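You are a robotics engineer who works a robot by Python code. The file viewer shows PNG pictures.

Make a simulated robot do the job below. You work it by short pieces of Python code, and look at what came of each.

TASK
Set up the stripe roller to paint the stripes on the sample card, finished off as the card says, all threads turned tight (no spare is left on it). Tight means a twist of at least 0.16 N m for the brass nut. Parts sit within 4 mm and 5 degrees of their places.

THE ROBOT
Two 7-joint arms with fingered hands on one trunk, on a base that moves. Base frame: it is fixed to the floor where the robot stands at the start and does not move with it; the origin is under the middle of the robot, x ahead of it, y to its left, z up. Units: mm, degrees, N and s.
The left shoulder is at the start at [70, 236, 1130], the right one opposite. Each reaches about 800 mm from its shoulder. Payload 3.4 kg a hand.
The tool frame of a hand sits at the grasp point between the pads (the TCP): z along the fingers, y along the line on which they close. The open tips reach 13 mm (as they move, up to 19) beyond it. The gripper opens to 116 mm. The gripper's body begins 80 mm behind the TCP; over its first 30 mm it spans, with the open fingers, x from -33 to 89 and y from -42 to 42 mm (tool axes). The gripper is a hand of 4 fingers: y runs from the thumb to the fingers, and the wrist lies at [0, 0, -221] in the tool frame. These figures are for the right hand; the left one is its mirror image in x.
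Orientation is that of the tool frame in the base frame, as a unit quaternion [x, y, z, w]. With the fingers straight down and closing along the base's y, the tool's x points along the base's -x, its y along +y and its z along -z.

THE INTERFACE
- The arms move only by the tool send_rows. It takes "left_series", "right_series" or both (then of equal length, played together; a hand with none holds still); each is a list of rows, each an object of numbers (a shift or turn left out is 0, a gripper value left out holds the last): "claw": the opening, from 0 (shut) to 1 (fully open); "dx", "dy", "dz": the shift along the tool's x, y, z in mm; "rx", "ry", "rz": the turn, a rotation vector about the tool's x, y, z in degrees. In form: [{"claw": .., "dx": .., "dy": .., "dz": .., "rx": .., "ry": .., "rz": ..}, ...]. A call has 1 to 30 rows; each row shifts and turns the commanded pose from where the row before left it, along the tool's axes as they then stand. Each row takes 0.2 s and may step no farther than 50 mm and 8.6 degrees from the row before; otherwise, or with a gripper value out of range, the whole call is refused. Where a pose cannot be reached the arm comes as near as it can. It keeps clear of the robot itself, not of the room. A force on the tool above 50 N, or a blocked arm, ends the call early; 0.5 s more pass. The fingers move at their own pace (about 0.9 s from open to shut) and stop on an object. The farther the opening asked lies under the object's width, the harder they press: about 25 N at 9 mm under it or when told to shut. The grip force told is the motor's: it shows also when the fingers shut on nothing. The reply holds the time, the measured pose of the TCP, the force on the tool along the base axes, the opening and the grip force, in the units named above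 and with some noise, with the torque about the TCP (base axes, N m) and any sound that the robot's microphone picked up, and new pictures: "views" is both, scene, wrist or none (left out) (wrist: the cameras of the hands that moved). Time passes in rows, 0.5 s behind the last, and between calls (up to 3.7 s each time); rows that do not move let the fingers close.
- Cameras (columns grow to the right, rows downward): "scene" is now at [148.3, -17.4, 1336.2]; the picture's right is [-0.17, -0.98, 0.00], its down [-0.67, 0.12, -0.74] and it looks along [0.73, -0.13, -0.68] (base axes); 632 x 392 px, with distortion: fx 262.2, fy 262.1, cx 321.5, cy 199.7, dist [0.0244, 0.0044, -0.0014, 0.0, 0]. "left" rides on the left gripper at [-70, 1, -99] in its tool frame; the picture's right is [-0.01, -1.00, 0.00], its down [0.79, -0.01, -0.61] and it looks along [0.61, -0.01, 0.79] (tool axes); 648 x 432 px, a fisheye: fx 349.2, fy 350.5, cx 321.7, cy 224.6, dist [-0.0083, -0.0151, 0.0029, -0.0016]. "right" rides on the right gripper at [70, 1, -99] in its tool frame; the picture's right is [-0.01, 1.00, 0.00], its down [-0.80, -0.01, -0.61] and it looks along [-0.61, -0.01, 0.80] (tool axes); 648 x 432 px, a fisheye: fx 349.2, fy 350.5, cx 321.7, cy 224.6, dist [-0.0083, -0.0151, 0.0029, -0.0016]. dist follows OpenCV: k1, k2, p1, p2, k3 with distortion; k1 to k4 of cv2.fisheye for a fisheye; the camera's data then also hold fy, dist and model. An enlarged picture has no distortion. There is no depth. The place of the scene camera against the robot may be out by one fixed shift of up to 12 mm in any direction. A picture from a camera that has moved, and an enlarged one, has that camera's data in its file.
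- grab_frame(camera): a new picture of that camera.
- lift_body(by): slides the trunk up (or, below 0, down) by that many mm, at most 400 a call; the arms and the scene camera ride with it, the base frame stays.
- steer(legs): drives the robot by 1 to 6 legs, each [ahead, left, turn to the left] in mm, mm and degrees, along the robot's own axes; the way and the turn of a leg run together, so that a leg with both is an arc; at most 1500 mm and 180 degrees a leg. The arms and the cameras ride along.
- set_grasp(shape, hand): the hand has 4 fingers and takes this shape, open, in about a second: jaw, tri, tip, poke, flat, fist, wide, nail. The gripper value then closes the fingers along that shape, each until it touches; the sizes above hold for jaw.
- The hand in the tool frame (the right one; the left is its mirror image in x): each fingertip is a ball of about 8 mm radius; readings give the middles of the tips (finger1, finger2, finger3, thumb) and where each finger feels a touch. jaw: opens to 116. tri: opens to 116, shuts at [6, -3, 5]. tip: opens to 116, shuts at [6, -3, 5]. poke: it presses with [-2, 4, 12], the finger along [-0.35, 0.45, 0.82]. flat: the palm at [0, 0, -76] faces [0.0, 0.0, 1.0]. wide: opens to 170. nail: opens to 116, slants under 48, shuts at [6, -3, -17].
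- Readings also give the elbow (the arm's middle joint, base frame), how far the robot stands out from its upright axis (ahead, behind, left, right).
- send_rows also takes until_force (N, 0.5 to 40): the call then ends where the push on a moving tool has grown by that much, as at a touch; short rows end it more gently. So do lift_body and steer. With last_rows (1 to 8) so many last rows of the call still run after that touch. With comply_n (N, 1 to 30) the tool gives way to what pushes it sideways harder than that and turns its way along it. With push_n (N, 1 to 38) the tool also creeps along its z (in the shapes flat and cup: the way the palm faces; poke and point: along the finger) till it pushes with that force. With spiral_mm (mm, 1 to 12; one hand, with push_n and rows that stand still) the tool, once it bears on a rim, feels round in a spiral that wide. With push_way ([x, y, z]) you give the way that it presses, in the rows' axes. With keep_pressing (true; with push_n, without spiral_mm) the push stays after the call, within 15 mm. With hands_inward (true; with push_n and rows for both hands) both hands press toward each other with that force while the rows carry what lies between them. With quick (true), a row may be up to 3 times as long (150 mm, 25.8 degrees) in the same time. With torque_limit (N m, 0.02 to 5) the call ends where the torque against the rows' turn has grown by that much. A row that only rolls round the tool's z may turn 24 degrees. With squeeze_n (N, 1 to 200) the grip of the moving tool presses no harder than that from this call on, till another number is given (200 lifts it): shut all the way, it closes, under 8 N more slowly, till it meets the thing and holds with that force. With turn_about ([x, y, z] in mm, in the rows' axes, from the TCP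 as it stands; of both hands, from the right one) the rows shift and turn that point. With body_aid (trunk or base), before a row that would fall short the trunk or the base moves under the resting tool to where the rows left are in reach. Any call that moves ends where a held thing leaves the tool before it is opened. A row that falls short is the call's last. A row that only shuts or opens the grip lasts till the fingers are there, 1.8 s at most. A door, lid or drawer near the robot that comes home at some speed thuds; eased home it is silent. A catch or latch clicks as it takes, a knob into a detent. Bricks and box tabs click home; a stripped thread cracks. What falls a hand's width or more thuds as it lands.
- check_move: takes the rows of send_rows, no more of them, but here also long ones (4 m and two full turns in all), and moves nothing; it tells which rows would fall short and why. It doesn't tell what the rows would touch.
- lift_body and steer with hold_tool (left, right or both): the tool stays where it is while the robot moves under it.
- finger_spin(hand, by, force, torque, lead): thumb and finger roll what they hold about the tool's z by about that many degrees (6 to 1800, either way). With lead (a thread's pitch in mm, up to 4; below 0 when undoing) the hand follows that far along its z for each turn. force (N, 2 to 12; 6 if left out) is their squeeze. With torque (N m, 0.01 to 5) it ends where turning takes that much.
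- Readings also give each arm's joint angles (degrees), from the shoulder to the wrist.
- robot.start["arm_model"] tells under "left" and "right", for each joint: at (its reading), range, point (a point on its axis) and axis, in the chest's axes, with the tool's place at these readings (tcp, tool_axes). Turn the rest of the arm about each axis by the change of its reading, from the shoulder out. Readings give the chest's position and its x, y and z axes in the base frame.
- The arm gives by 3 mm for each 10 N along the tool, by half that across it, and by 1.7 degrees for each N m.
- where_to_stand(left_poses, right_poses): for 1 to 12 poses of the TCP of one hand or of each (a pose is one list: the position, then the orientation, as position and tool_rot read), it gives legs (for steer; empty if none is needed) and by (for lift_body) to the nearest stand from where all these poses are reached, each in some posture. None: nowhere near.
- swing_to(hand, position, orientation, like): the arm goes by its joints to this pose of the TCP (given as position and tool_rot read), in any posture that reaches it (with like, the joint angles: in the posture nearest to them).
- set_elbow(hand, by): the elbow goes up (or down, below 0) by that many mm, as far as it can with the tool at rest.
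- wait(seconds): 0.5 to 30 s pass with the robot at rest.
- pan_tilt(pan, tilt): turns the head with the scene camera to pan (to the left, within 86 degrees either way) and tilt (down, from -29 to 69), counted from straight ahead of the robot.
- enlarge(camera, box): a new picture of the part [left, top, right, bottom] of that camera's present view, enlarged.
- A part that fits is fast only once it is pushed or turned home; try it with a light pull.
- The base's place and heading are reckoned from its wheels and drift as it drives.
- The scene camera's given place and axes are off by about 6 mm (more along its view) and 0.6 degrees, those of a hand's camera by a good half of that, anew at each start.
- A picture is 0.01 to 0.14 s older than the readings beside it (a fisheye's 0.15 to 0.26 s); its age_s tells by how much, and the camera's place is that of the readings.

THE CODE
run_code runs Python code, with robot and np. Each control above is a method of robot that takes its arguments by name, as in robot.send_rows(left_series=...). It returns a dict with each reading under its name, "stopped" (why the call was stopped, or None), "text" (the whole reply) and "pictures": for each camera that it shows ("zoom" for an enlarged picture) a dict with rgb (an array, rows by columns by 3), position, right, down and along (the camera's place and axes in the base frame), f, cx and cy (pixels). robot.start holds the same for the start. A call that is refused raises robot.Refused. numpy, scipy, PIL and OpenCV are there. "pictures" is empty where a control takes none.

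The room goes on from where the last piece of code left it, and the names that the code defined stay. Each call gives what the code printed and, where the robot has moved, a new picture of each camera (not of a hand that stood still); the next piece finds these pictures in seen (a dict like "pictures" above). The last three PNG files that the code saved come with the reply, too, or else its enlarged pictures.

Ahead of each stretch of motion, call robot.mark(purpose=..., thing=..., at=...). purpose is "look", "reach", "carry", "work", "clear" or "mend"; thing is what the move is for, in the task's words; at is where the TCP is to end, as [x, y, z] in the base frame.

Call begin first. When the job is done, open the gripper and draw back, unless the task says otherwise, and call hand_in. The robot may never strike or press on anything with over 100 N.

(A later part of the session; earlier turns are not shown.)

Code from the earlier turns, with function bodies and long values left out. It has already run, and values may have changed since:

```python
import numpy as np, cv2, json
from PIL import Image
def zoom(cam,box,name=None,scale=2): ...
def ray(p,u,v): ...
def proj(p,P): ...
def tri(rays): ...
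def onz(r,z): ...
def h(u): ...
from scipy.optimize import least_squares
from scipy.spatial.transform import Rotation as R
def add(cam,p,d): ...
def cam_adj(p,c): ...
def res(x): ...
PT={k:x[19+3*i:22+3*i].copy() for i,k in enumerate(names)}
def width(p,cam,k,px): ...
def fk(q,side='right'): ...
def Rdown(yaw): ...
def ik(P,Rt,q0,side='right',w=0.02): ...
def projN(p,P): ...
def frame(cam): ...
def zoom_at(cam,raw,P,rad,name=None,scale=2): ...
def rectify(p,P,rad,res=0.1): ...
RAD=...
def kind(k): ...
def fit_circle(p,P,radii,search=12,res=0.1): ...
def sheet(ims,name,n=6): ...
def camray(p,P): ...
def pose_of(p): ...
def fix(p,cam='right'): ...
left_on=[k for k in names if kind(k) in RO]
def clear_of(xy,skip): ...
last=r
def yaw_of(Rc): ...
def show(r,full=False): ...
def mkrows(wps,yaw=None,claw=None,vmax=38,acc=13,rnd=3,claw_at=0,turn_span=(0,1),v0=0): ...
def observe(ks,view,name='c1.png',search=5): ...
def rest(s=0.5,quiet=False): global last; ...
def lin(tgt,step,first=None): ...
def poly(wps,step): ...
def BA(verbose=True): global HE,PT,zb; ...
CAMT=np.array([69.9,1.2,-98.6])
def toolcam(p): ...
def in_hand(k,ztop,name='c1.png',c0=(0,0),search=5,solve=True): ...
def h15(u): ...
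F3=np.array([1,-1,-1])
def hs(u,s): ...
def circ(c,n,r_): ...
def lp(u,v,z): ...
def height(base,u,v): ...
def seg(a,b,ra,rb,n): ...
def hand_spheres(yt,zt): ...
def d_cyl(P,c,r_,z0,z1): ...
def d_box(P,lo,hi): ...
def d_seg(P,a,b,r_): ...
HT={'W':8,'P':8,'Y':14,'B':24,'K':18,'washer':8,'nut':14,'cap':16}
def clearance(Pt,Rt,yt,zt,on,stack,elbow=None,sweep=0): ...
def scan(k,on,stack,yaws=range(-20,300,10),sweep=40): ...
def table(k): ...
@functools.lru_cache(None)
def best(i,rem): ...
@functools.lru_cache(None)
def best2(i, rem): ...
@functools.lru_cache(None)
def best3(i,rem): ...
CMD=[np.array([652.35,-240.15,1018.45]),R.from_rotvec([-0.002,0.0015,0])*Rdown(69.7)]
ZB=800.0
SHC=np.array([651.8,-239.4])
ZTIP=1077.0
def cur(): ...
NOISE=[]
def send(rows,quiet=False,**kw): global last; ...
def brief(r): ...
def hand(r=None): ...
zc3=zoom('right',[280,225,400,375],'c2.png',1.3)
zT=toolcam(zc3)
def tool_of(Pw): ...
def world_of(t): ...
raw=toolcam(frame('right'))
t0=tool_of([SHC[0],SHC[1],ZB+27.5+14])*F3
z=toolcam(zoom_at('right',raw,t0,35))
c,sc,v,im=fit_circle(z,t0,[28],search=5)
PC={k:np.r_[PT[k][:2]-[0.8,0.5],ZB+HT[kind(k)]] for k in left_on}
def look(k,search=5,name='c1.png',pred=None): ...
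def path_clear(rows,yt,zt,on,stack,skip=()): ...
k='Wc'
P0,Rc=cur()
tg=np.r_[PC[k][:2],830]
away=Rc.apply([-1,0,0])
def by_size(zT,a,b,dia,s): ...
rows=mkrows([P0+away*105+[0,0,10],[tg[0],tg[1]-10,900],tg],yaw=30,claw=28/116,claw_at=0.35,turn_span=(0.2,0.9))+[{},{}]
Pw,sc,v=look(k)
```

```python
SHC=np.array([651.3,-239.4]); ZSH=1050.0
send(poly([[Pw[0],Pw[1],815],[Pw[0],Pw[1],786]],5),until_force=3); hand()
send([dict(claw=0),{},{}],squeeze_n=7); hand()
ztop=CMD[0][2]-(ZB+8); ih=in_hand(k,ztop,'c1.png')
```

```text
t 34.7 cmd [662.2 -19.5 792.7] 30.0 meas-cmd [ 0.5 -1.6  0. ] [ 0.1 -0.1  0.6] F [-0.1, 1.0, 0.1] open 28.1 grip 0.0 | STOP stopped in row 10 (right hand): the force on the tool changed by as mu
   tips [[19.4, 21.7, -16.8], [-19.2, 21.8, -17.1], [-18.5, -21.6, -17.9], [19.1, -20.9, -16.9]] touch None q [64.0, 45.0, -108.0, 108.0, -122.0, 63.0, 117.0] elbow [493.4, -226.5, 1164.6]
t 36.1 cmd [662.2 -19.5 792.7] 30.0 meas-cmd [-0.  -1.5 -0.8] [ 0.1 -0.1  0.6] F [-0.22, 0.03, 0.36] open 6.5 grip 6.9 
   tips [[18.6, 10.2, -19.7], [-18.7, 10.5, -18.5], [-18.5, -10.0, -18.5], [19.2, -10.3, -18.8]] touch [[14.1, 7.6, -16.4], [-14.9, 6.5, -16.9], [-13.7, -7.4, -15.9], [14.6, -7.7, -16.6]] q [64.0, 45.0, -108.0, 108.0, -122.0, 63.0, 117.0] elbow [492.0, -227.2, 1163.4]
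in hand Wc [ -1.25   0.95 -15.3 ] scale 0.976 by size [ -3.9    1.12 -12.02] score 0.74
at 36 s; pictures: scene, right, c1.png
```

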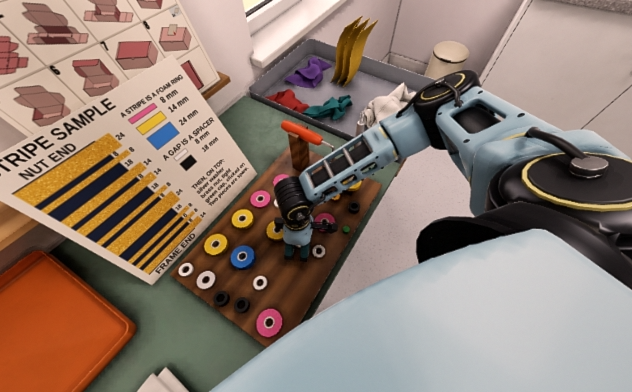

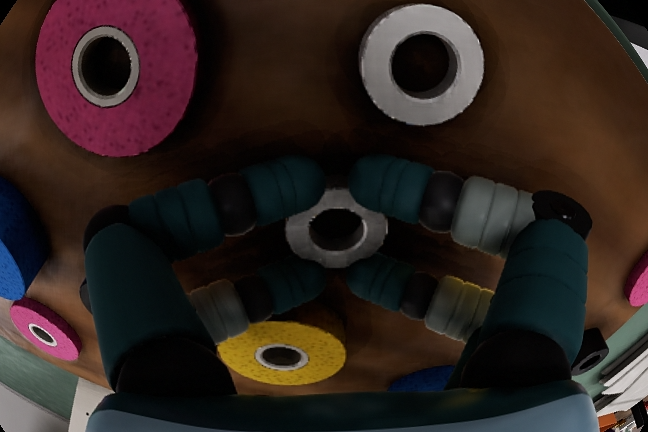

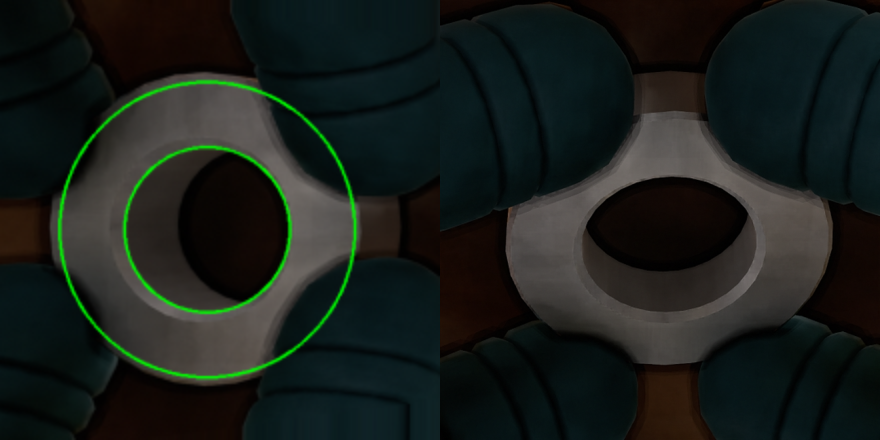

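```python
send([dict(dz=1.2),dict(dz=1.2),{},{}]); hand()
p=zoom('right',[270,150,400,300],'c1.png',1)
```

```text
t 37.1 cmd [662.2 -19.5 790.3] 30.0 meas-cmd [-0.6  0.   1.5] [ 0.1 -0.1  0.6] F [-0.41, -0.21, 4.01] open 6.9 grip 7.1 
   tips [[18.6, 10.2, -19.7], [-19.0, 10.2, -18.8], [-18.5, -10.0, -18.5], [19.2, -10.3, -18.8]] touch [[13.4, 6.7, -16.0], [-14.4, 7.1, -17.1], [-13.7, -6.1, -16.4], [13.7, -7.3, -16.4]] q [64.0, 45.0, -108.0, 107.0, -122.0, 63.0, 116.0] elbow [494.8, -226.0, 1163.1]
at 37 s; pictures: scene, c1.png
```

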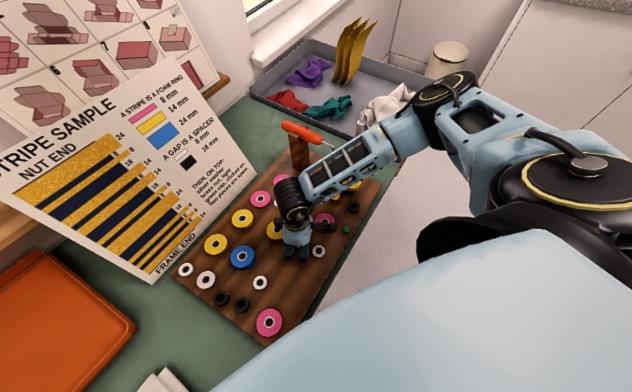

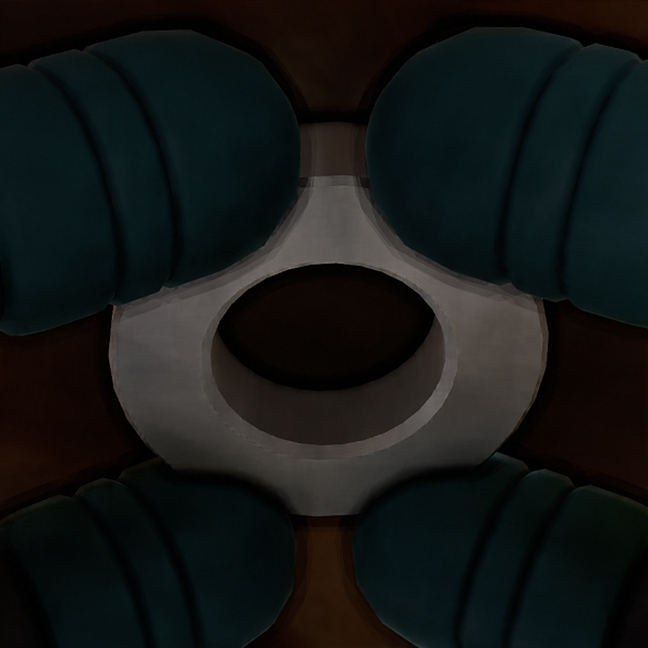

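```python
robot.mark(purpose='carry',thing='white 8 mm spacer',at=[651,-239,1020])
send([dict(dz=-5),dict(dz=-8),dict(dz=-8),{},{},{}]); hand()
p=zoom('right',[270,150,400,300],'c1.png',1)
```

```text
t 38.4 cmd [662.2 -19.5 811.3] 30.0 meas-cmd [ 0.5 -2.2 -0.5] [ 0.1 -0.1  0.6] F [-0.35, -0.17, 0.19] open 6.7 grip 7.2 
   tips [[18.6, 10.2, -19.7], [-19.0, 10.2, -18.8], [-18.5, -10.0, -18.5], [19.2, -10.3, -18.8]] touch [[14.6, 6.2, -16.2], [-14.0, 7.6, -16.3], [-14.4, -6.7, -15.9], [14.3, -6.2, -16.3]] q [66.0, 47.0, -107.0, 111.0, -120.0, 65.0, 117.0] elbow [491.6, -234.4, 1173.3]
at 38 s; pictures: scene, right, c1.png
```

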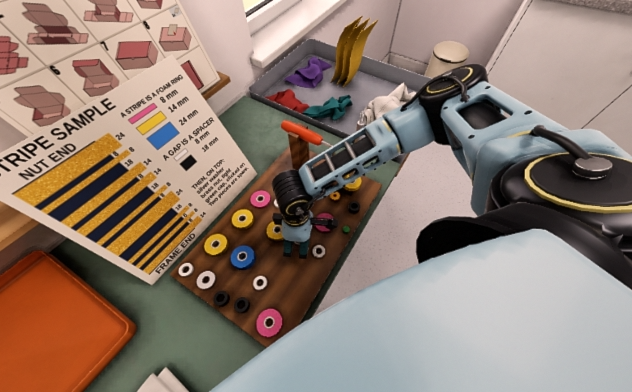

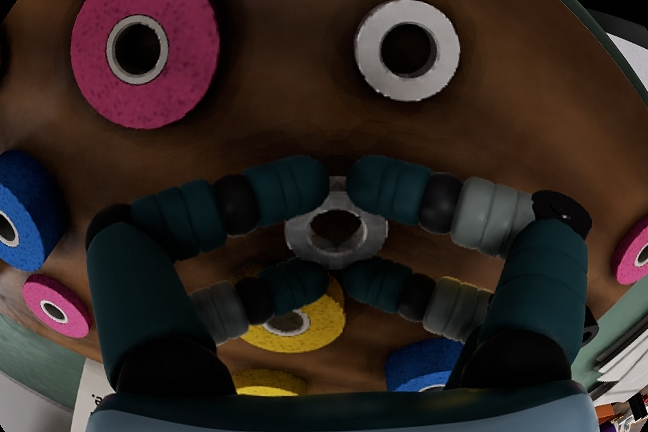

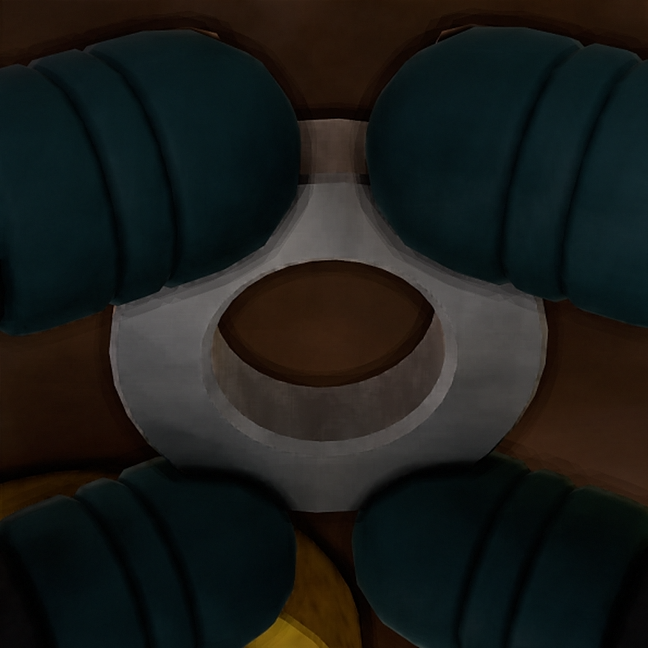

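```python
zT=toolcam(p)
for n,a,b,dia in [('outer',(109,345),(549,345),32),('hole',(215,350),(444,350),17),('chamf',(202,355),(460,355),19)]:
    t=by_size(zT,a,b,dia,1); print(n,t.round(2))
for zt_ in (-15.3,-16.2):
    print(zt_,[(onz(ray(zT,*uv),-zt_)*F3).round(2).tolist() for uv in [(330,260),(330,456),(202,355),(460,355),(330,183),(330,511)]])
def tipsc(r=None):
    t=np.array((r or last)['right_fingertips']); return t.mean(0)
print(tipsc())
def carry_rows(yaw,zlow,ztop_t,off=(0,0),first=50,vmax=38):
    # zlow: lowest point of hand or part in the tool frame; ends with the part's top level with the stud's tip
    P0,Rc=cur(); xy=SHC-Rdown(yaw).apply([off[0],off[1],0])[:2]; zo=ZTIP+zlow+14
    u=P0[:2]-xy; Ld=np.linalg.norm(u); u/=Ld
    wps=[P0+[0,0,first],np.r_[xy+u*min(125,Ld),zo-12],np.r_[xy+u*45,zo+2],np.r_[xy,zo]]
    return mkrows(wps,yaw=yaw,acc=10,vmax=vmax,turn_span=(0.15,0.9)),xy,zo
rows,xy,zo=carry_rows(50,-7.5,-15.5,first=35)
print(len(rows),path_clear(rows,11,-19,[j for j in left_on if j!=k],14))
```

```text
outer [ -0.59   0.85 -15.61]
hole [ -1.73   1.01 -14.78]
chamf [ -1.53   1.08 -15.61]
-15.3 [[6.87, 0.92, -15.3], [-12.02, 1.22, -15.3], [-1.65, -8.45, -15.3], [-1.93, 10.72, -15.3], [13.29, 0.82, -15.3], [-18.11, 1.32, -15.3]]
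-16.2 [[7.51, 0.87, -16.2], [-11.18, 1.17, -16.2], [-0.92, -8.39, -16.2], [-1.19, 10.57, -16.2], [13.86, 0.77, -16.2], [-17.2, 1.27, -16.2]]
[  0.075   0.025 -18.95 ]
15 (16.1, 'shaft', [654.0, -227.0, 1084.0])
at 38 s; pictures: none, as the robot has not moved
```

```python
CAMT=CAMT+np.array([1.2,-0.8,0]); SHC=np.array([651.5,-240.3]); left_on.remove(k)
rows,xy,zo=carry_rows(50,-7.5,-15.5,first=35)
zl_=ZTIP-16.0
rows+= [dict(dz=float(v)) for v in np.array([.2,.3,.3,.2])*(zo-zl_)]+[{},{}]
send(rows); hand()
zc=zoom('right',[285,175,385,275],'c1.png',1.2)
```

```text
t 42.7 cmd [ 651.5 -240.3 1061. ] 50.0 meas-cmd [-0.2 -1.1 -0.8] [-0.   0.1  0.1] F [0.23, -0.26, -0.02] open 5.9 grip 7.1 
   tips [[18.6, 10.2, -19.7], [-19.0, 10.2, -18.8], [-19.3, -10.2, -18.0], [20.1, -9.4, -19.1]] touch [[14.0, 6.6, -13.3], [-14.6, 6.3, -13.9], [-13.9, -6.6, -12.5], [14.3, -6.0, -13.4]] q [90.0, 83.0, -87.0, 113.0, -89.0, 93.0, 53.0] elbow [345.3, -281.1, 1266.6]
at 43 s; pictures: scene, right, c1.png
```

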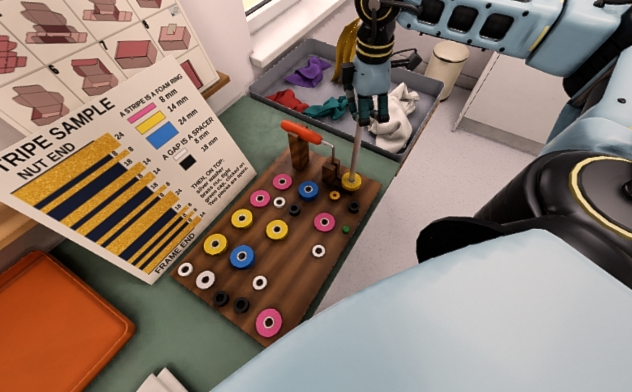

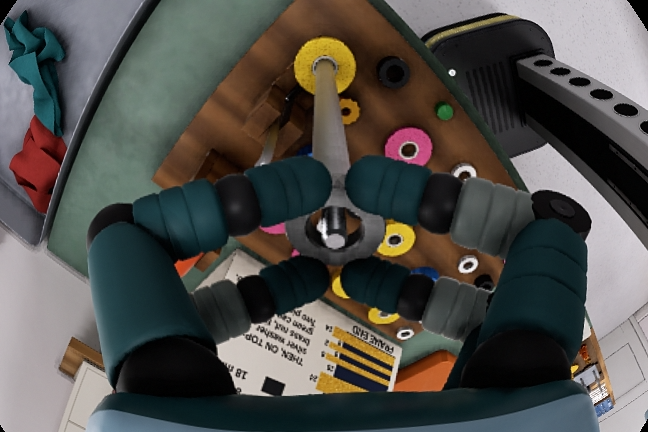

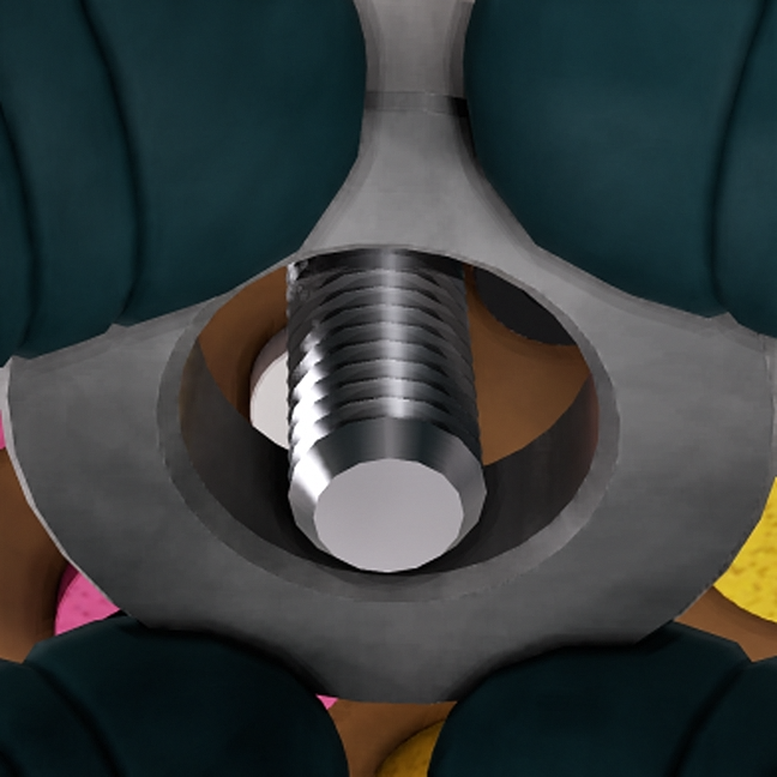

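```python
zT=toolcam(zc)
for n,a,b,dia in [('outer',(-2,410),(780,410),32),('hole',(180,412),(598,412),17),('chamf',(157,422),(621,422),19),('tip',(314,515),(463,515),6),('stud',(290,490),(487,490),8)]:
    t=by_size(zT,a,b,dia,1.2); print(n,t.round(2))
for zt_ in (-14,-15,-16):
    a=onz(ray(zT,hs(389,1.2),hs(245,1.2)),-zt_)*F3; b=onz(ray(zT,hs(389,1.2),hs(602,1.2)),-zt_)*F3; print(zt_,((a+b)/2).round(2),np.linalg.norm(a-b).round(2))
print('tip',(onz(ray(zT,hs(388,1.2),hs(517,1.2)),ZTIP-CMD[0][2])*F3).round(2))
```

```text
outer [ -0.64  -0.32 -12.89]
hole [  0.23  -0.31 -14.12]
chamf [ -0.61  -0.29 -13.73]
tip [ -2.2   -0.4  -17.74]
stud [ -2.01  -0.36 -16.4 ]
-14 [ -0.96  -0.26 -14.  ] 18.81
-15 [ -0.16  -0.31 -15.  ] 18.59
-16 [  0.65  -0.35 -16.  ] 18.37
tip [ -3.8   -0.34 -16.  ]
at 43 s; pictures: none, as the robot has not moved
```

```python
send([dict(dx=-1.0,dy=-0.1,dz=4)]+[dict(dz=5)]*8+[{},{}],until_force=4); hand()
zc3=zoom('right',[270,170,410,375],'c2.png',1.3)
```

```text
t 45.2 cmd [ 652.2 -239.6 1017. ] 50.0 meas-cmd [-0.4 -0.  -1.6] [-0.   0.1  0.1] F [0.51, 0.08, -0.31] open 5.5 grip 6.9 
   tips [[19.5, 9.1, -17.6], [-19.6, 9.3, -19.5], [-19.3, -10.2, -18.0], [19.1, -9.5, -18.3]] touch [[13.6, 7.3, -11.8], [-13.7, 6.6, -14.4], [-13.7, -6.8, -11.4], [13.5, -5.7, -12.3]] q [86.0, 82.0, -91.0, 113.0, -92.0, 86.0, 54.0] elbow [348.3, -281.8, 1261.3]
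at 45 s; pictures: scene, right, c2.png
```

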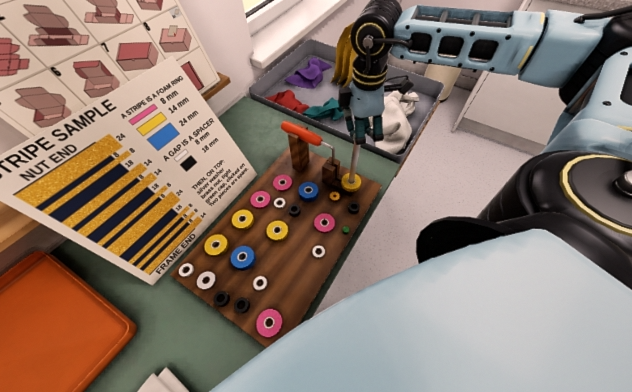

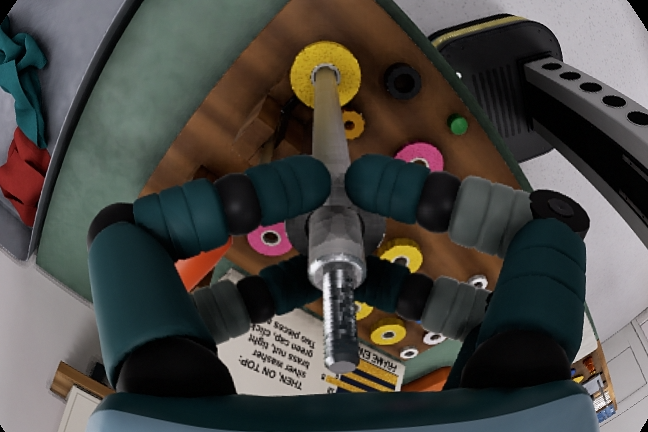

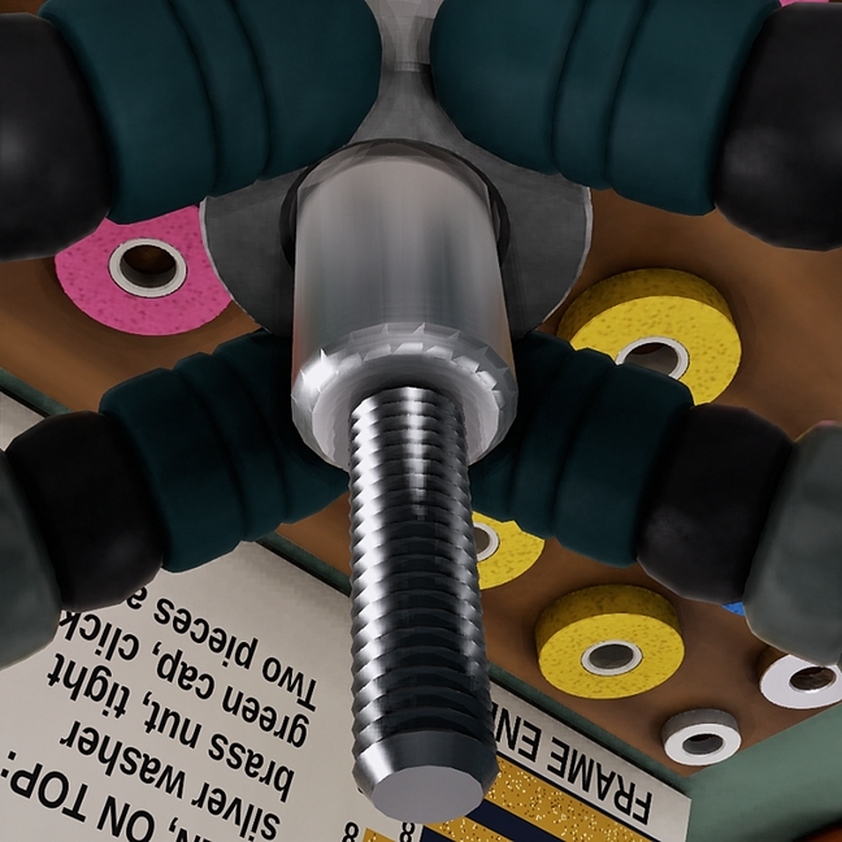

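```python
SHC=np.array([652.0,-239.7]); STACK=22
robot.mark(purpose='clear',thing='white 8 mm spacer',at=[652,-240,1017])
last=robot.set_grasp(shape='tip',hand='right'); brief(last); hand()
k='Pa'; P0,Rc=cur(); tg=np.r_[PC[k][:2],842]
away=Rc.apply([-1,0,0])
rows=mkrows([P0+away*105+[0,0,10],[tg[0]+15,tg[1]-45,920],tg],yaw=35,claw=57/116,claw_at=0.3,turn_span=(0.2,0.9))+[{},{}]
print(len(rows),path_clear(rows,35,5,left_on,STACK))
robot.mark(purpose='reach',thing='pink 8 mm foam ring',at=[float(tg[0]),float(tg[1]),813])
send(rows); hand(); Pw,sc,v=look(k)
```

```text
t 46.1 cmd [ 652.2 -239.6 1017. ] 50.0 meas-cmd [-0.4 -0.4 -1.6] [0.  0.  0.1] F [-1.4, -0.4, -0.1] open 113.7 grip 0.0 
    {'heard': 'thud'}
   tips [[19.0, 61.7, 5.8], [-19.2, 63.2, 6.3], [-19.0, -60.7, 5.6], [18.4, -65.5, 4.6]] touch None q [86.0, 82.0, -91.0, 113.0, -92.0, 86.0, 54.0] elbow [348.3, -281.8, 1261.3]
18 (14.5, 'shaft', [655.0, -237.0, 1017.0])
t 49.9 cmd [593.8 169.4 842. ] 35.0 meas-cmd [-3.5  0.8 -1. ] [-0.1 -0.1  0.3] F [0.1, 0.15, -0.12] open 57.4 grip 0.1 
   tips [[19.2, 37.2, 4.7], [-19.3, 35.8, 4.8], [-18.9, -36.5, 4.6], [18.8, -37.1, 4.9]] touch None q [64.0, 16.0, -110.0, 117.0, -126.0, 79.0, 147.0] elbow [577.6, -124.5, 1138.6]
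look Pa [596.2 168.  808. ] d [ 2.4 -1.3] scale 0.991 score 1.12
at 50 s; pictures: scene, right, c1.png
```

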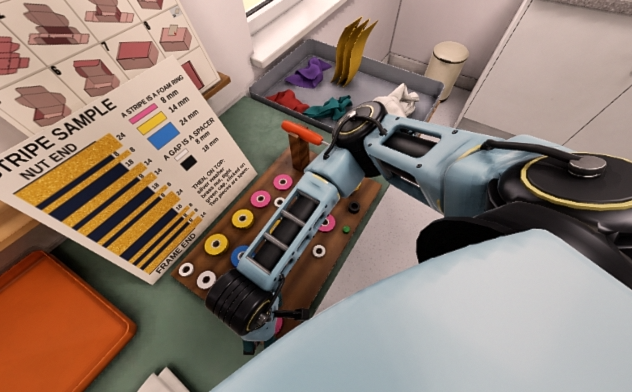

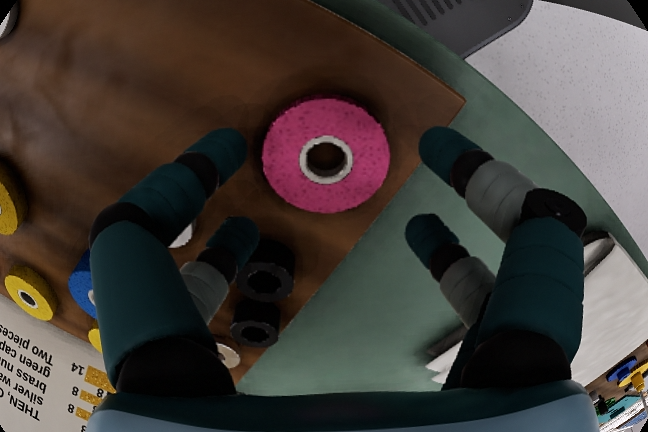

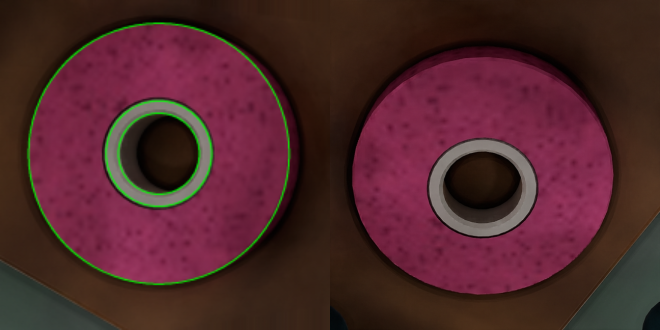

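```python
send(poly([[Pw[0],Pw[1],828],[Pw[0],Pw[1],806]],5),until_force=3); hand()
send([dict(claw=0,dz=0.5),{},{}],squeeze_n=7); hand()
ztop=CMD[0][2]-(ZB+8); ih=in_hand(k,ztop,'c1.png')
```

```text
t 52.1 cmd [596.2 168.  813.3] 35.0 meas-cmd [-1.6  0.4  0. ] [-0.2 -0.1  0.4] F [-0.1, 0.9, 1.7] open 57.0 grip 0.1 | STOP stopped in row 8 (right hand): the force on the tool changed by as muc
   tips [[19.2, 37.2, 4.7], [-19.3, 37.1, 3.6], [-18.9, -36.5, 4.6], [19.2, -36.3, 5.1]] touch [[18.3, 41.2, 13.0], None, None, [16.9, -40.2, 13.6]] q [61.0, 16.0, -112.0, 113.0, -128.0, 76.0, 145.0] elbow [572.0, -121.5, 1124.3]
t 53.4 cmd [596.2 168.  812.8] 35.0 meas-cmd [-0.9  0.9  0.3] [0.  0.  0.3] F [-0.23, 0.39, 1.98] open 41.1 grip 6.9 
   tips [[19.8, 28.8, 3.9], [-18.8, 28.9, 3.8], [-18.8, -27.0, 4.5], [19.3, -27.4, 4.5]] touch [[16.0, 25.3, 5.9], [-16.2, 25.3, 6.2], [-16.4, -21.1, 4.8], [16.2, -21.2, 4.3]] q [61.0, 16.0, -112.0, 112.0, -128.0, 76.0, 145.0] elbow [572.0, -121.5, 1124.3]
in hand Pa [2.   0.55 4.8 ] scale 0.985 by size [1.26 0.6  5.97] score 1.0
at 53 s; pictures: scene, right, c1.png
```

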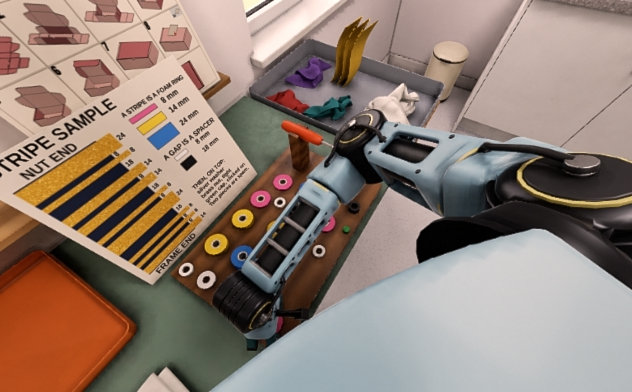

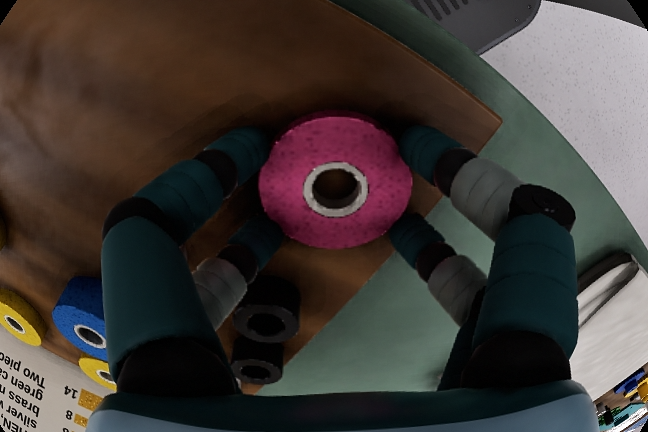

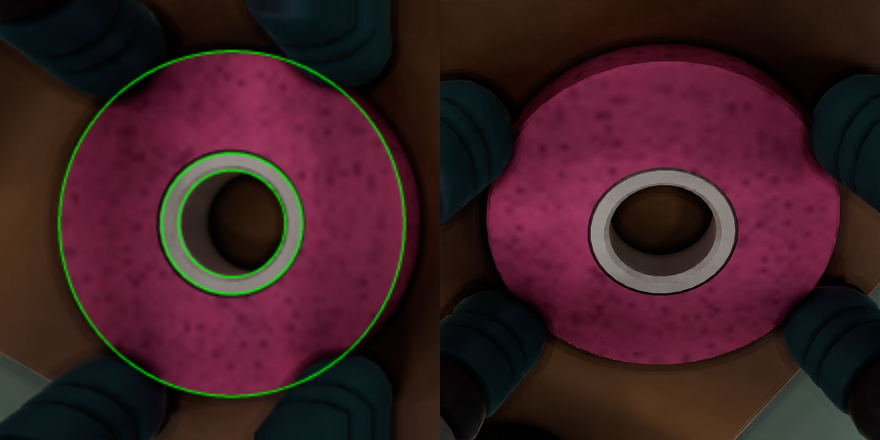

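```python
CAMT=CAMT+np.array([-0.6,0,0])
def carry(k,yaw,off=None,zbot=None,first=40,name=None):
    t=tipsc(); off=(0,t[1]) if off is None else off
    zbot=CMD[0][2]-ZB if zbot is None else zbot
    rows,xy,zo=carry_rows(yaw,max(zbot,t[2]+9),0,off=off,first=first)
    zl_=ZSH+zbot+4
    rows+=[dict(dz=float(v)) for v in np.array([.25,.35,.28,.12])*(zo-zl_)]
    c=path_clear(rows[2:-4],abs(last['right_fingertips'][0][1]),t[2],[j for j in left_on if j!=k],STACK); print('rows',len(rows),'clear',c)
    assert c[0]>3 and len(rows)<=30
    robot.mark(purpose='carry',thing=name,at=[float(xy[0]),float(xy[1]),float(max(1015,ZB+27.5+STACK+zbot))])
    send(rows)
    if k in left_on: left_on.remove(k)
    return zbot
def slide(zbot,zmin=1015,f=4):
    z=max(zmin,ZB+27.5+STACK+zbot+1.0); P0,_=cur()
    send(poly([[P0[0],P0[1],z]],5),until_force=f); hand()
zbot=carry(k,40,name='pink 8 mm foam ring'); hand()
if not last['stopped'] and last.get('right_touch'): slide(zbot)
zc3=zoom('right',[250,120,420,390],'c2.png',1)
```

```text
rows 22 clear (-7.8, 'shaft', [648.0, -206.0, 1083.0])
Traceback (most recent call last):
  File "code48", line 17, in <module>
    zbot=carry(k,40,name='pink 8 mm foam ring'); hand()
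  File "code48", line 9, in carry
    assert c[0]>3 and len(rows)<=30
           ^^^^^^^^^^^^^^^^^^^^^^^^
AssertionError
at 53 s; pictures: none, as the robot has not moved
```

```python
def path_clear(rows,yt,zt,on,stack,skip=0):
    P,Rc=cur(); out=[]
    for i,w in enumerate(rows):
        for f in (1/3,)*3:
            P=P+Rc.apply(np.array([w.get('dx',0),w.get('dy',0),w.get('dz',0)])*f); Rc=Rc*R.from_rotvec(np.radians([w.get('rx',0),w.get('ry',0),w.get('rz',0)])*f)
            if i>=skip: d,k=clearance(P,Rc,yt,zt,on,stack); out.append((round(float(d),1),k,P.round(0).tolist()))
    return min(out)
def carry(k,yaw,off=None,zbot=None,first=40,name=None):
    t=tipsc(); off=(0,t[1]) if off is None else off
    zbot=CMD[0][2]-ZB if zbot is None else zbot
    rows,xy,zo=carry_rows(yaw,max(zbot,t[2]+9),0,off=off,first=first)
    zl_=max(ZSH+4,ZB+27.5+STACK+6)+zbot
    rows+=[dict(dz=float(v)) for v in np.array([.25,.35,.28,.12])*(zo-zl_)]
    c=path_clear(rows[:-4],abs(last['right_fingertips'][0][1]),t[2],[j for j in left_on if j!=k],STACK,skip=2); print('rows',len(rows),'clear',c)
    assert c[0]>3 and len(rows)<=30
    robot.mark(purpose='carry',thing=name,at=[float(xy[0]),float(xy[1]),float(max(1015,ZB+27.5+STACK+zbot))])
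    send(rows)
    if k in left_on: left_on.remove(k)
    return zbot
zbot=carry(k,40,name='pink 8 mm foam ring'); hand()
if not last['stopped'] and last.get('right_touch'): slide(zbot)
zc3=zoom('right',[250,120,420,390],'c2.png',1)
```

```text
rows 22 clear (13.5, 'shaft', [648.0, -202.0, 1105.0])
t 56.5 cmd [ 630.1  -78.1 1059. ] 38.4 meas-cmd [2.2 0.6 0.3] [ 0.  -0.1  0.1] F [-0.2, 0.6, -0.8] open 16.7 grip 0.1 | STOP stopped in row 14 (right hand): the held thing left the tool; the comm
    {'heard': 'thud'}
   tips [[18.8, 16.8, 5.3], [-18.5, 14.7, 4.7], [-19.0, -15.5, 5.3], [18.8, -16.7, 3.9]] touch None q [90.0, 72.0, -86.0, 136.0, -88.0, 92.0, 99.0] elbow [400.5, -280.2, 1267.8]
at 57 s; pictures: scene, right, c2.png
```

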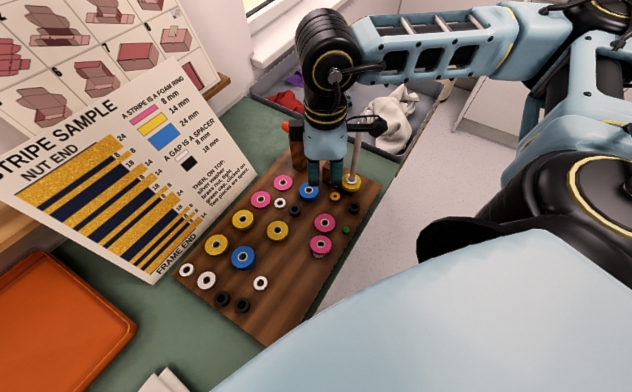

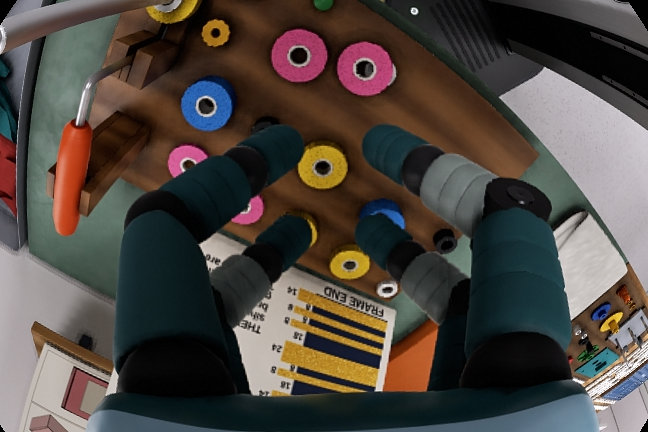

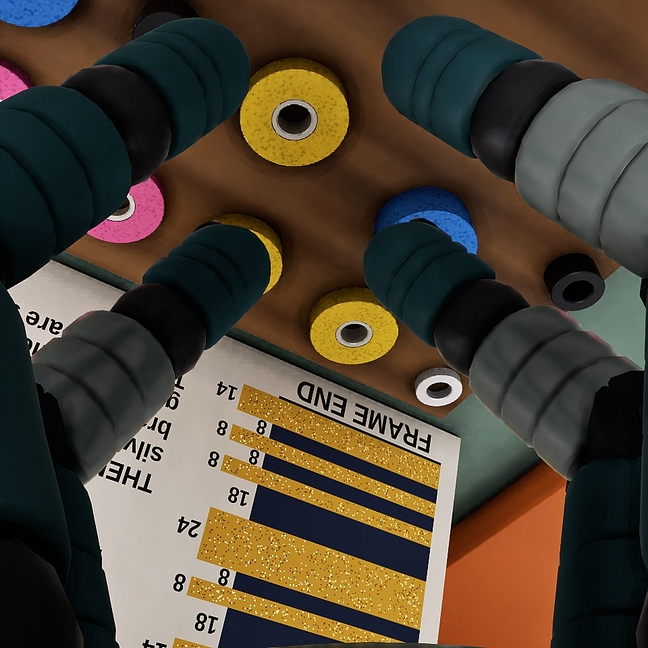

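```python
zA=zoom('right',[320,25,420,115],'c1.png',1.3); zB=zoom('scene',[300,222,345,268],'c2.png',1.5); zC=zoom('left',[450,115,510,175],'c3.png',1.2)
```

```text
at 57 s; pictures: c1.png, c2.png, c3.png
```

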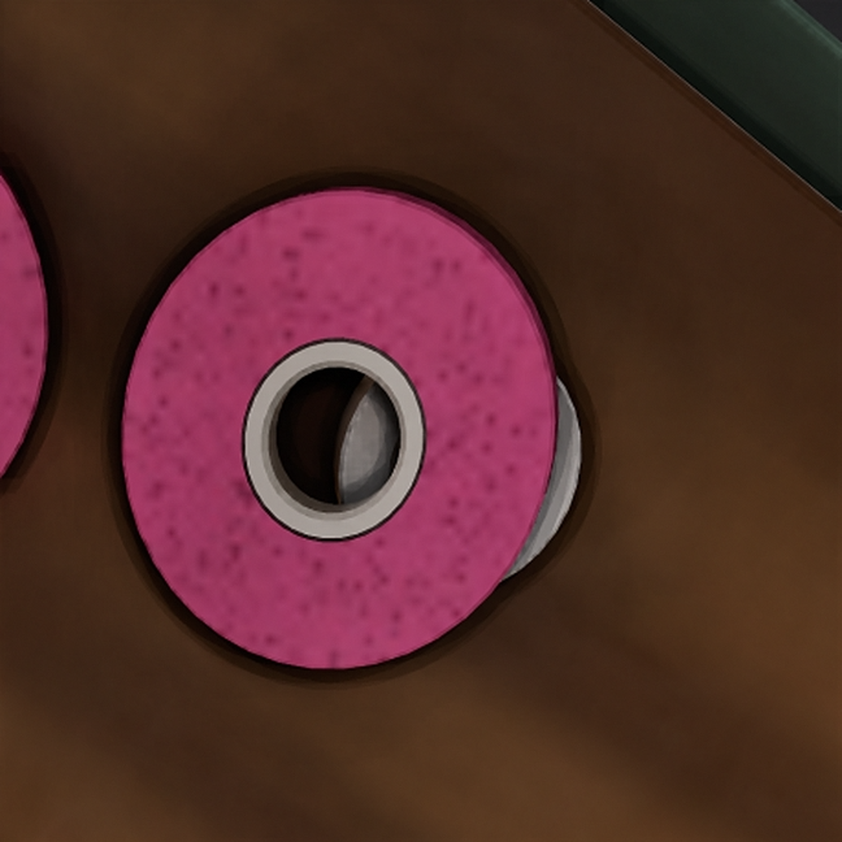

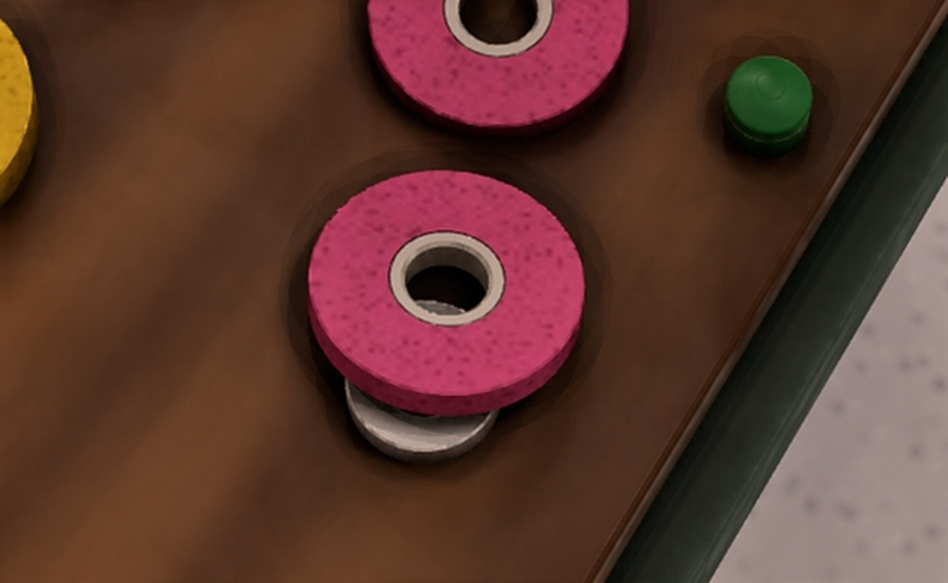

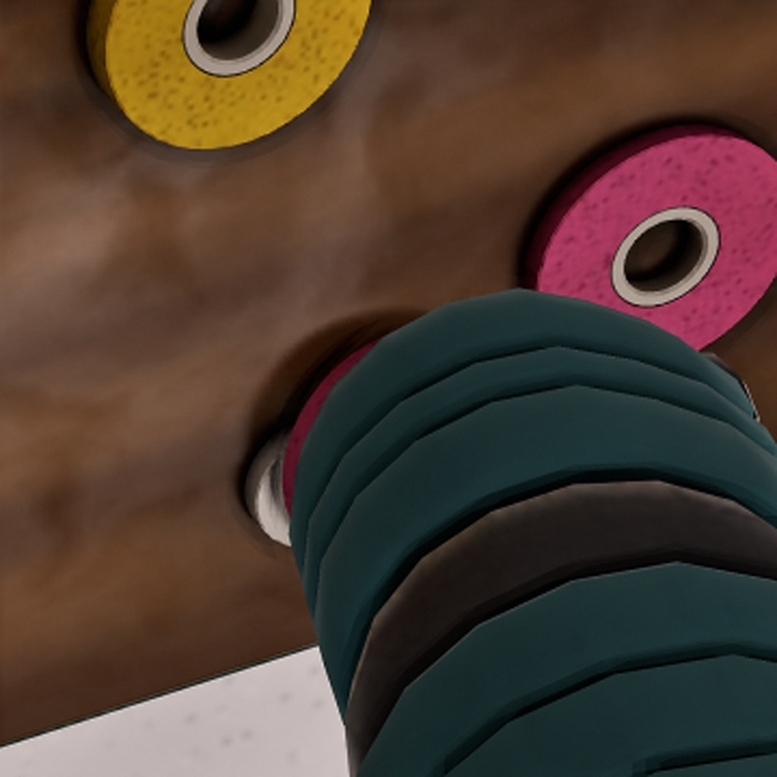

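```python
def worldcam(p):
    q=toolcam(p); P,Rc=cur(); A=Rc.as_matrix()@np.diag([1.,-1,-1]); q['position']=P+A@q['position']
    for a in('right','down','along'): q[a]=A@q[a]
    return q
def pink_edge(p,seed):
    f=p['rgb'].astype(float); m=((f[...,0]>1.6*f[...,1])&(f[...,2]>1.12*f[...,1])&(f[...,0]>45)).astype(np.uint8)
    m=cv2.morphologyEx(m,cv2.MORPH_OPEN,np.ones((3,3))); n,lab=cv2.connectedComponents(m); m=(lab==lab[seed[1],seed[0]]).astype(np.uint8)
    cs,hi=cv2.findContours(m,cv2.RETR_CCOMP,cv2.CHAIN_APPROX_NONE); cs=sorted(cs,key=len,reverse=True); return cs[0][:,0].astype(float),cs[1][:,0].astype(float)
A=worldcam(zA); B=fix(zB,'scene')
# refer the scene camera to the ring Pd
Pdw,_,_=look('Pd',name=None); o_,d_=ray(B,hs(498,1.5),hs(12,1.5)); B['position']=B['position']+(Pdw-onz((o_,d_),808))
eA=pink_edge(zA,(150,330)); eB=pink_edge(zB,(240,180))
def ring_pts(x,r_,dz,n=120):
    Rr=R.from_rotvec([x[3],x[4],0]); th=np.linspace(0,2*np.pi,n,endpoint=False)
    return x[:3]+Rr.apply(np.stack([r_*np.cos(th),r_*np.sin(th),np.full(n,dz)],1))
def poly_d(poly_,pts): 
    c=poly_.astype(np.float32).reshape(-1,1,2); return np.array([cv2.pointPolygonTest(c,(float(a),float(b)),True) for a,b in pts])
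def f(x):
    out=[]
    for cam,(eo,ei) in((A,eA),(B,eB)):
        sil=cv2.convexHull(projN(cam,np.vstack([ring_pts(x,28,-0.4),ring_pts(x,28,-7.6)])).astype(np.float32))[:,0]
        out+=[poly_d(sil,eo[::12]),poly_d(projN(cam,ring_pts(x,x[5],0)),ei[::6])]
    return np.concatenate(out)
s=least_squares(f,[610,-45,816,0.28,0,11.7],diff_step=None,x_scale=[1,1,1,.02,.02,1],jac=lambda x:np.stack([(f(x+d)-f(x-d))/(2*d.sum()) for d in np.diag([.05,.05,.05,.002,.002,.05])],1),loss='soft_l1')
XP=s.x; NP=R.from_rotvec([XP[3],XP[4],0]).apply([0,0,1]); print(XP.round(3),np.std(s.fun),'normal',NP.round(3),'tilt',np.degrees(np.arccos(NP[2])),'downhill az',np.degrees(np.arctan2(NP[1],NP[0])),'lowest',ring_pts(XP,28,-8)[:,2].min())
```

```text
look Pd [ 642.3 -104.2  808. ] d [-1.4 -2.5] scale 0.994 score 1.34
[ 6.12015e+02 -4.63930e+01  8.15876e+02  2.35000e-01  1.02000e-01
  1.18140e+01] 1.0253084439762092 normal [ 0.1   -0.232  0.967] tilt 14.651411387981634 downhill az -66.593210105844 lowest 801.054115705946
at 57 s; pictures: 195_zoom.png
```

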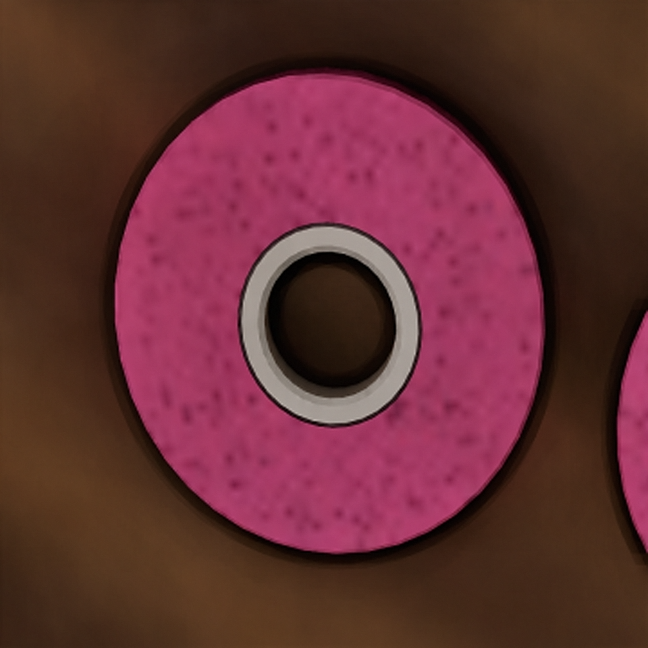

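```python
def mkrowsR(wps,R1,**kw):
    global Rdown
    keep=Rdown; Rdown=lambda y:R1
    try: return mkrows(wps,yaw=0,**kw)
    finally: Rdown=keep
def Rtilt(yaw,n):
    n=np.array(n,float); n/=np.linalg.norm(n); ax=np.cross([0,0,1],n); s_=np.linalg.norm(ax)
    return (R.from_rotvec(ax/s_*np.arcsin(s_)) if s_>1e-9 else R.identity())*Rdown(yaw)
NP=np.array([0.103,-0.243,0.9645]); RT=Rtilt(112,NP); top=XP[:3].copy()
robot.mark(purpose='mend',thing='fallen pink 8 mm foam ring',at=[float(v) for v in top+2.3*NP])
last=robot.set_grasp(shape='jaw',hand='right')
hov=top+32*NP
rows=mkrowsR([hov+NP*70,hov],RT,claw=57/116,turn_span=(0,0.85))+[{},{}]
print(len(rows),path_clear(rows,45,5,[j for j in left_on if j not in('Pa','Wd')],STACK))
send(rows); hand()
PC['Pa']=top; Pw,sc,v=look('Pa')
```

```text
16 (22.8, 'cap', [615.0, -53.0, 847.0])
t 61.0 cmd [615.3 -54.2 846.7] 112.0 meas-cmd [2.1 0.3 0.9] [ 0.1 -0.2  0. ] F [0.3, 0.15, -0.27] open 56.7 grip 0.0 
   tips [[19.3, 35.9, 4.3], [-19.5, 37.5, 4.3], [-19.0, -36.1, 5.0], [18.7, -37.0, 4.3]] touch None q [67.0, 64.0, -104.0, 116.0, -100.0, 60.0, 12.0] elbow [422.7, -265.6, 1205.9]
look Pa [612.1 -45.1 816.2] d [0.1 1.3] scale 0.979 score 1.06
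at 61 s; pictures: scene, right, c1.png
```

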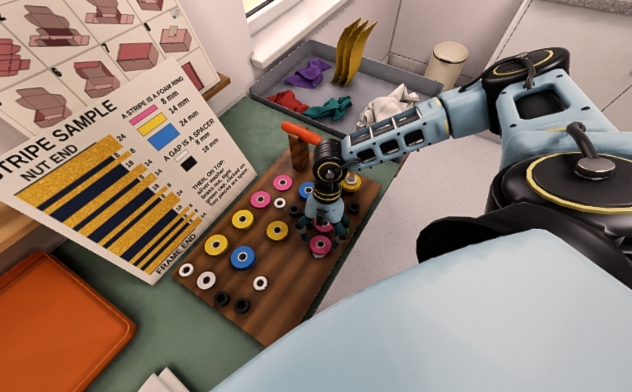

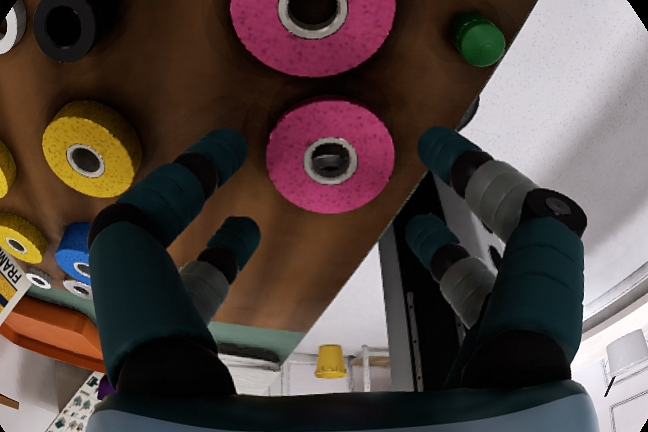

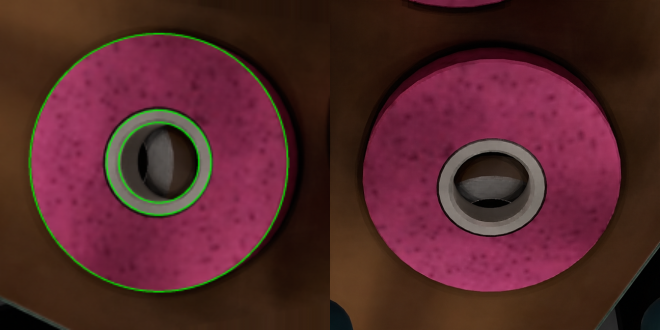

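```python
t=tool_of(Pw); cam_t=toolcam(frame('right'))['position']*F3; t=cam_t+(t-cam_t)*0.99/sc; top=world_of(t); print(t.round(2),top.round(2))
mid=top-4.0*NP; tcp=mid-RT.apply([19.2,0,4.6]); print(tcp)
rows=poly([tcp+NP*16],12)
for w in rows: w['claw']=66/116
rows+=[dict(dz=6),dict(dz=6),dict(dz=4)]
send(rows,until_force=3); hand()
p=zoom('right',[220,60,450,290],'c2.png',1.2)
```

```text
[-2.02 -0.51 33.48] [611.61 -44.03 814.98]
[604.74015637 -27.00372941 820.62676222]
t 63.3 cmd [604.7 -27.  820.6] 112.0 meas-cmd [3.1 1.7 0.5] [ 0.1 -0.2  0. ] F [0.0, -0.4, 0.5] open 65.1 grip 0.1 
   tips [[19.5, 40.8, 4.7], [-18.8, 40.8, 4.3], [-18.9, -40.3, 4.8], [19.7, -40.8, 3.5]] touch None q [64.0, 60.0, -106.0, 115.0, -106.0, 57.0, 19.0] elbow [437.4, -261.6, 1189.3]
at 63 s; pictures: scene, right, c2.png
```

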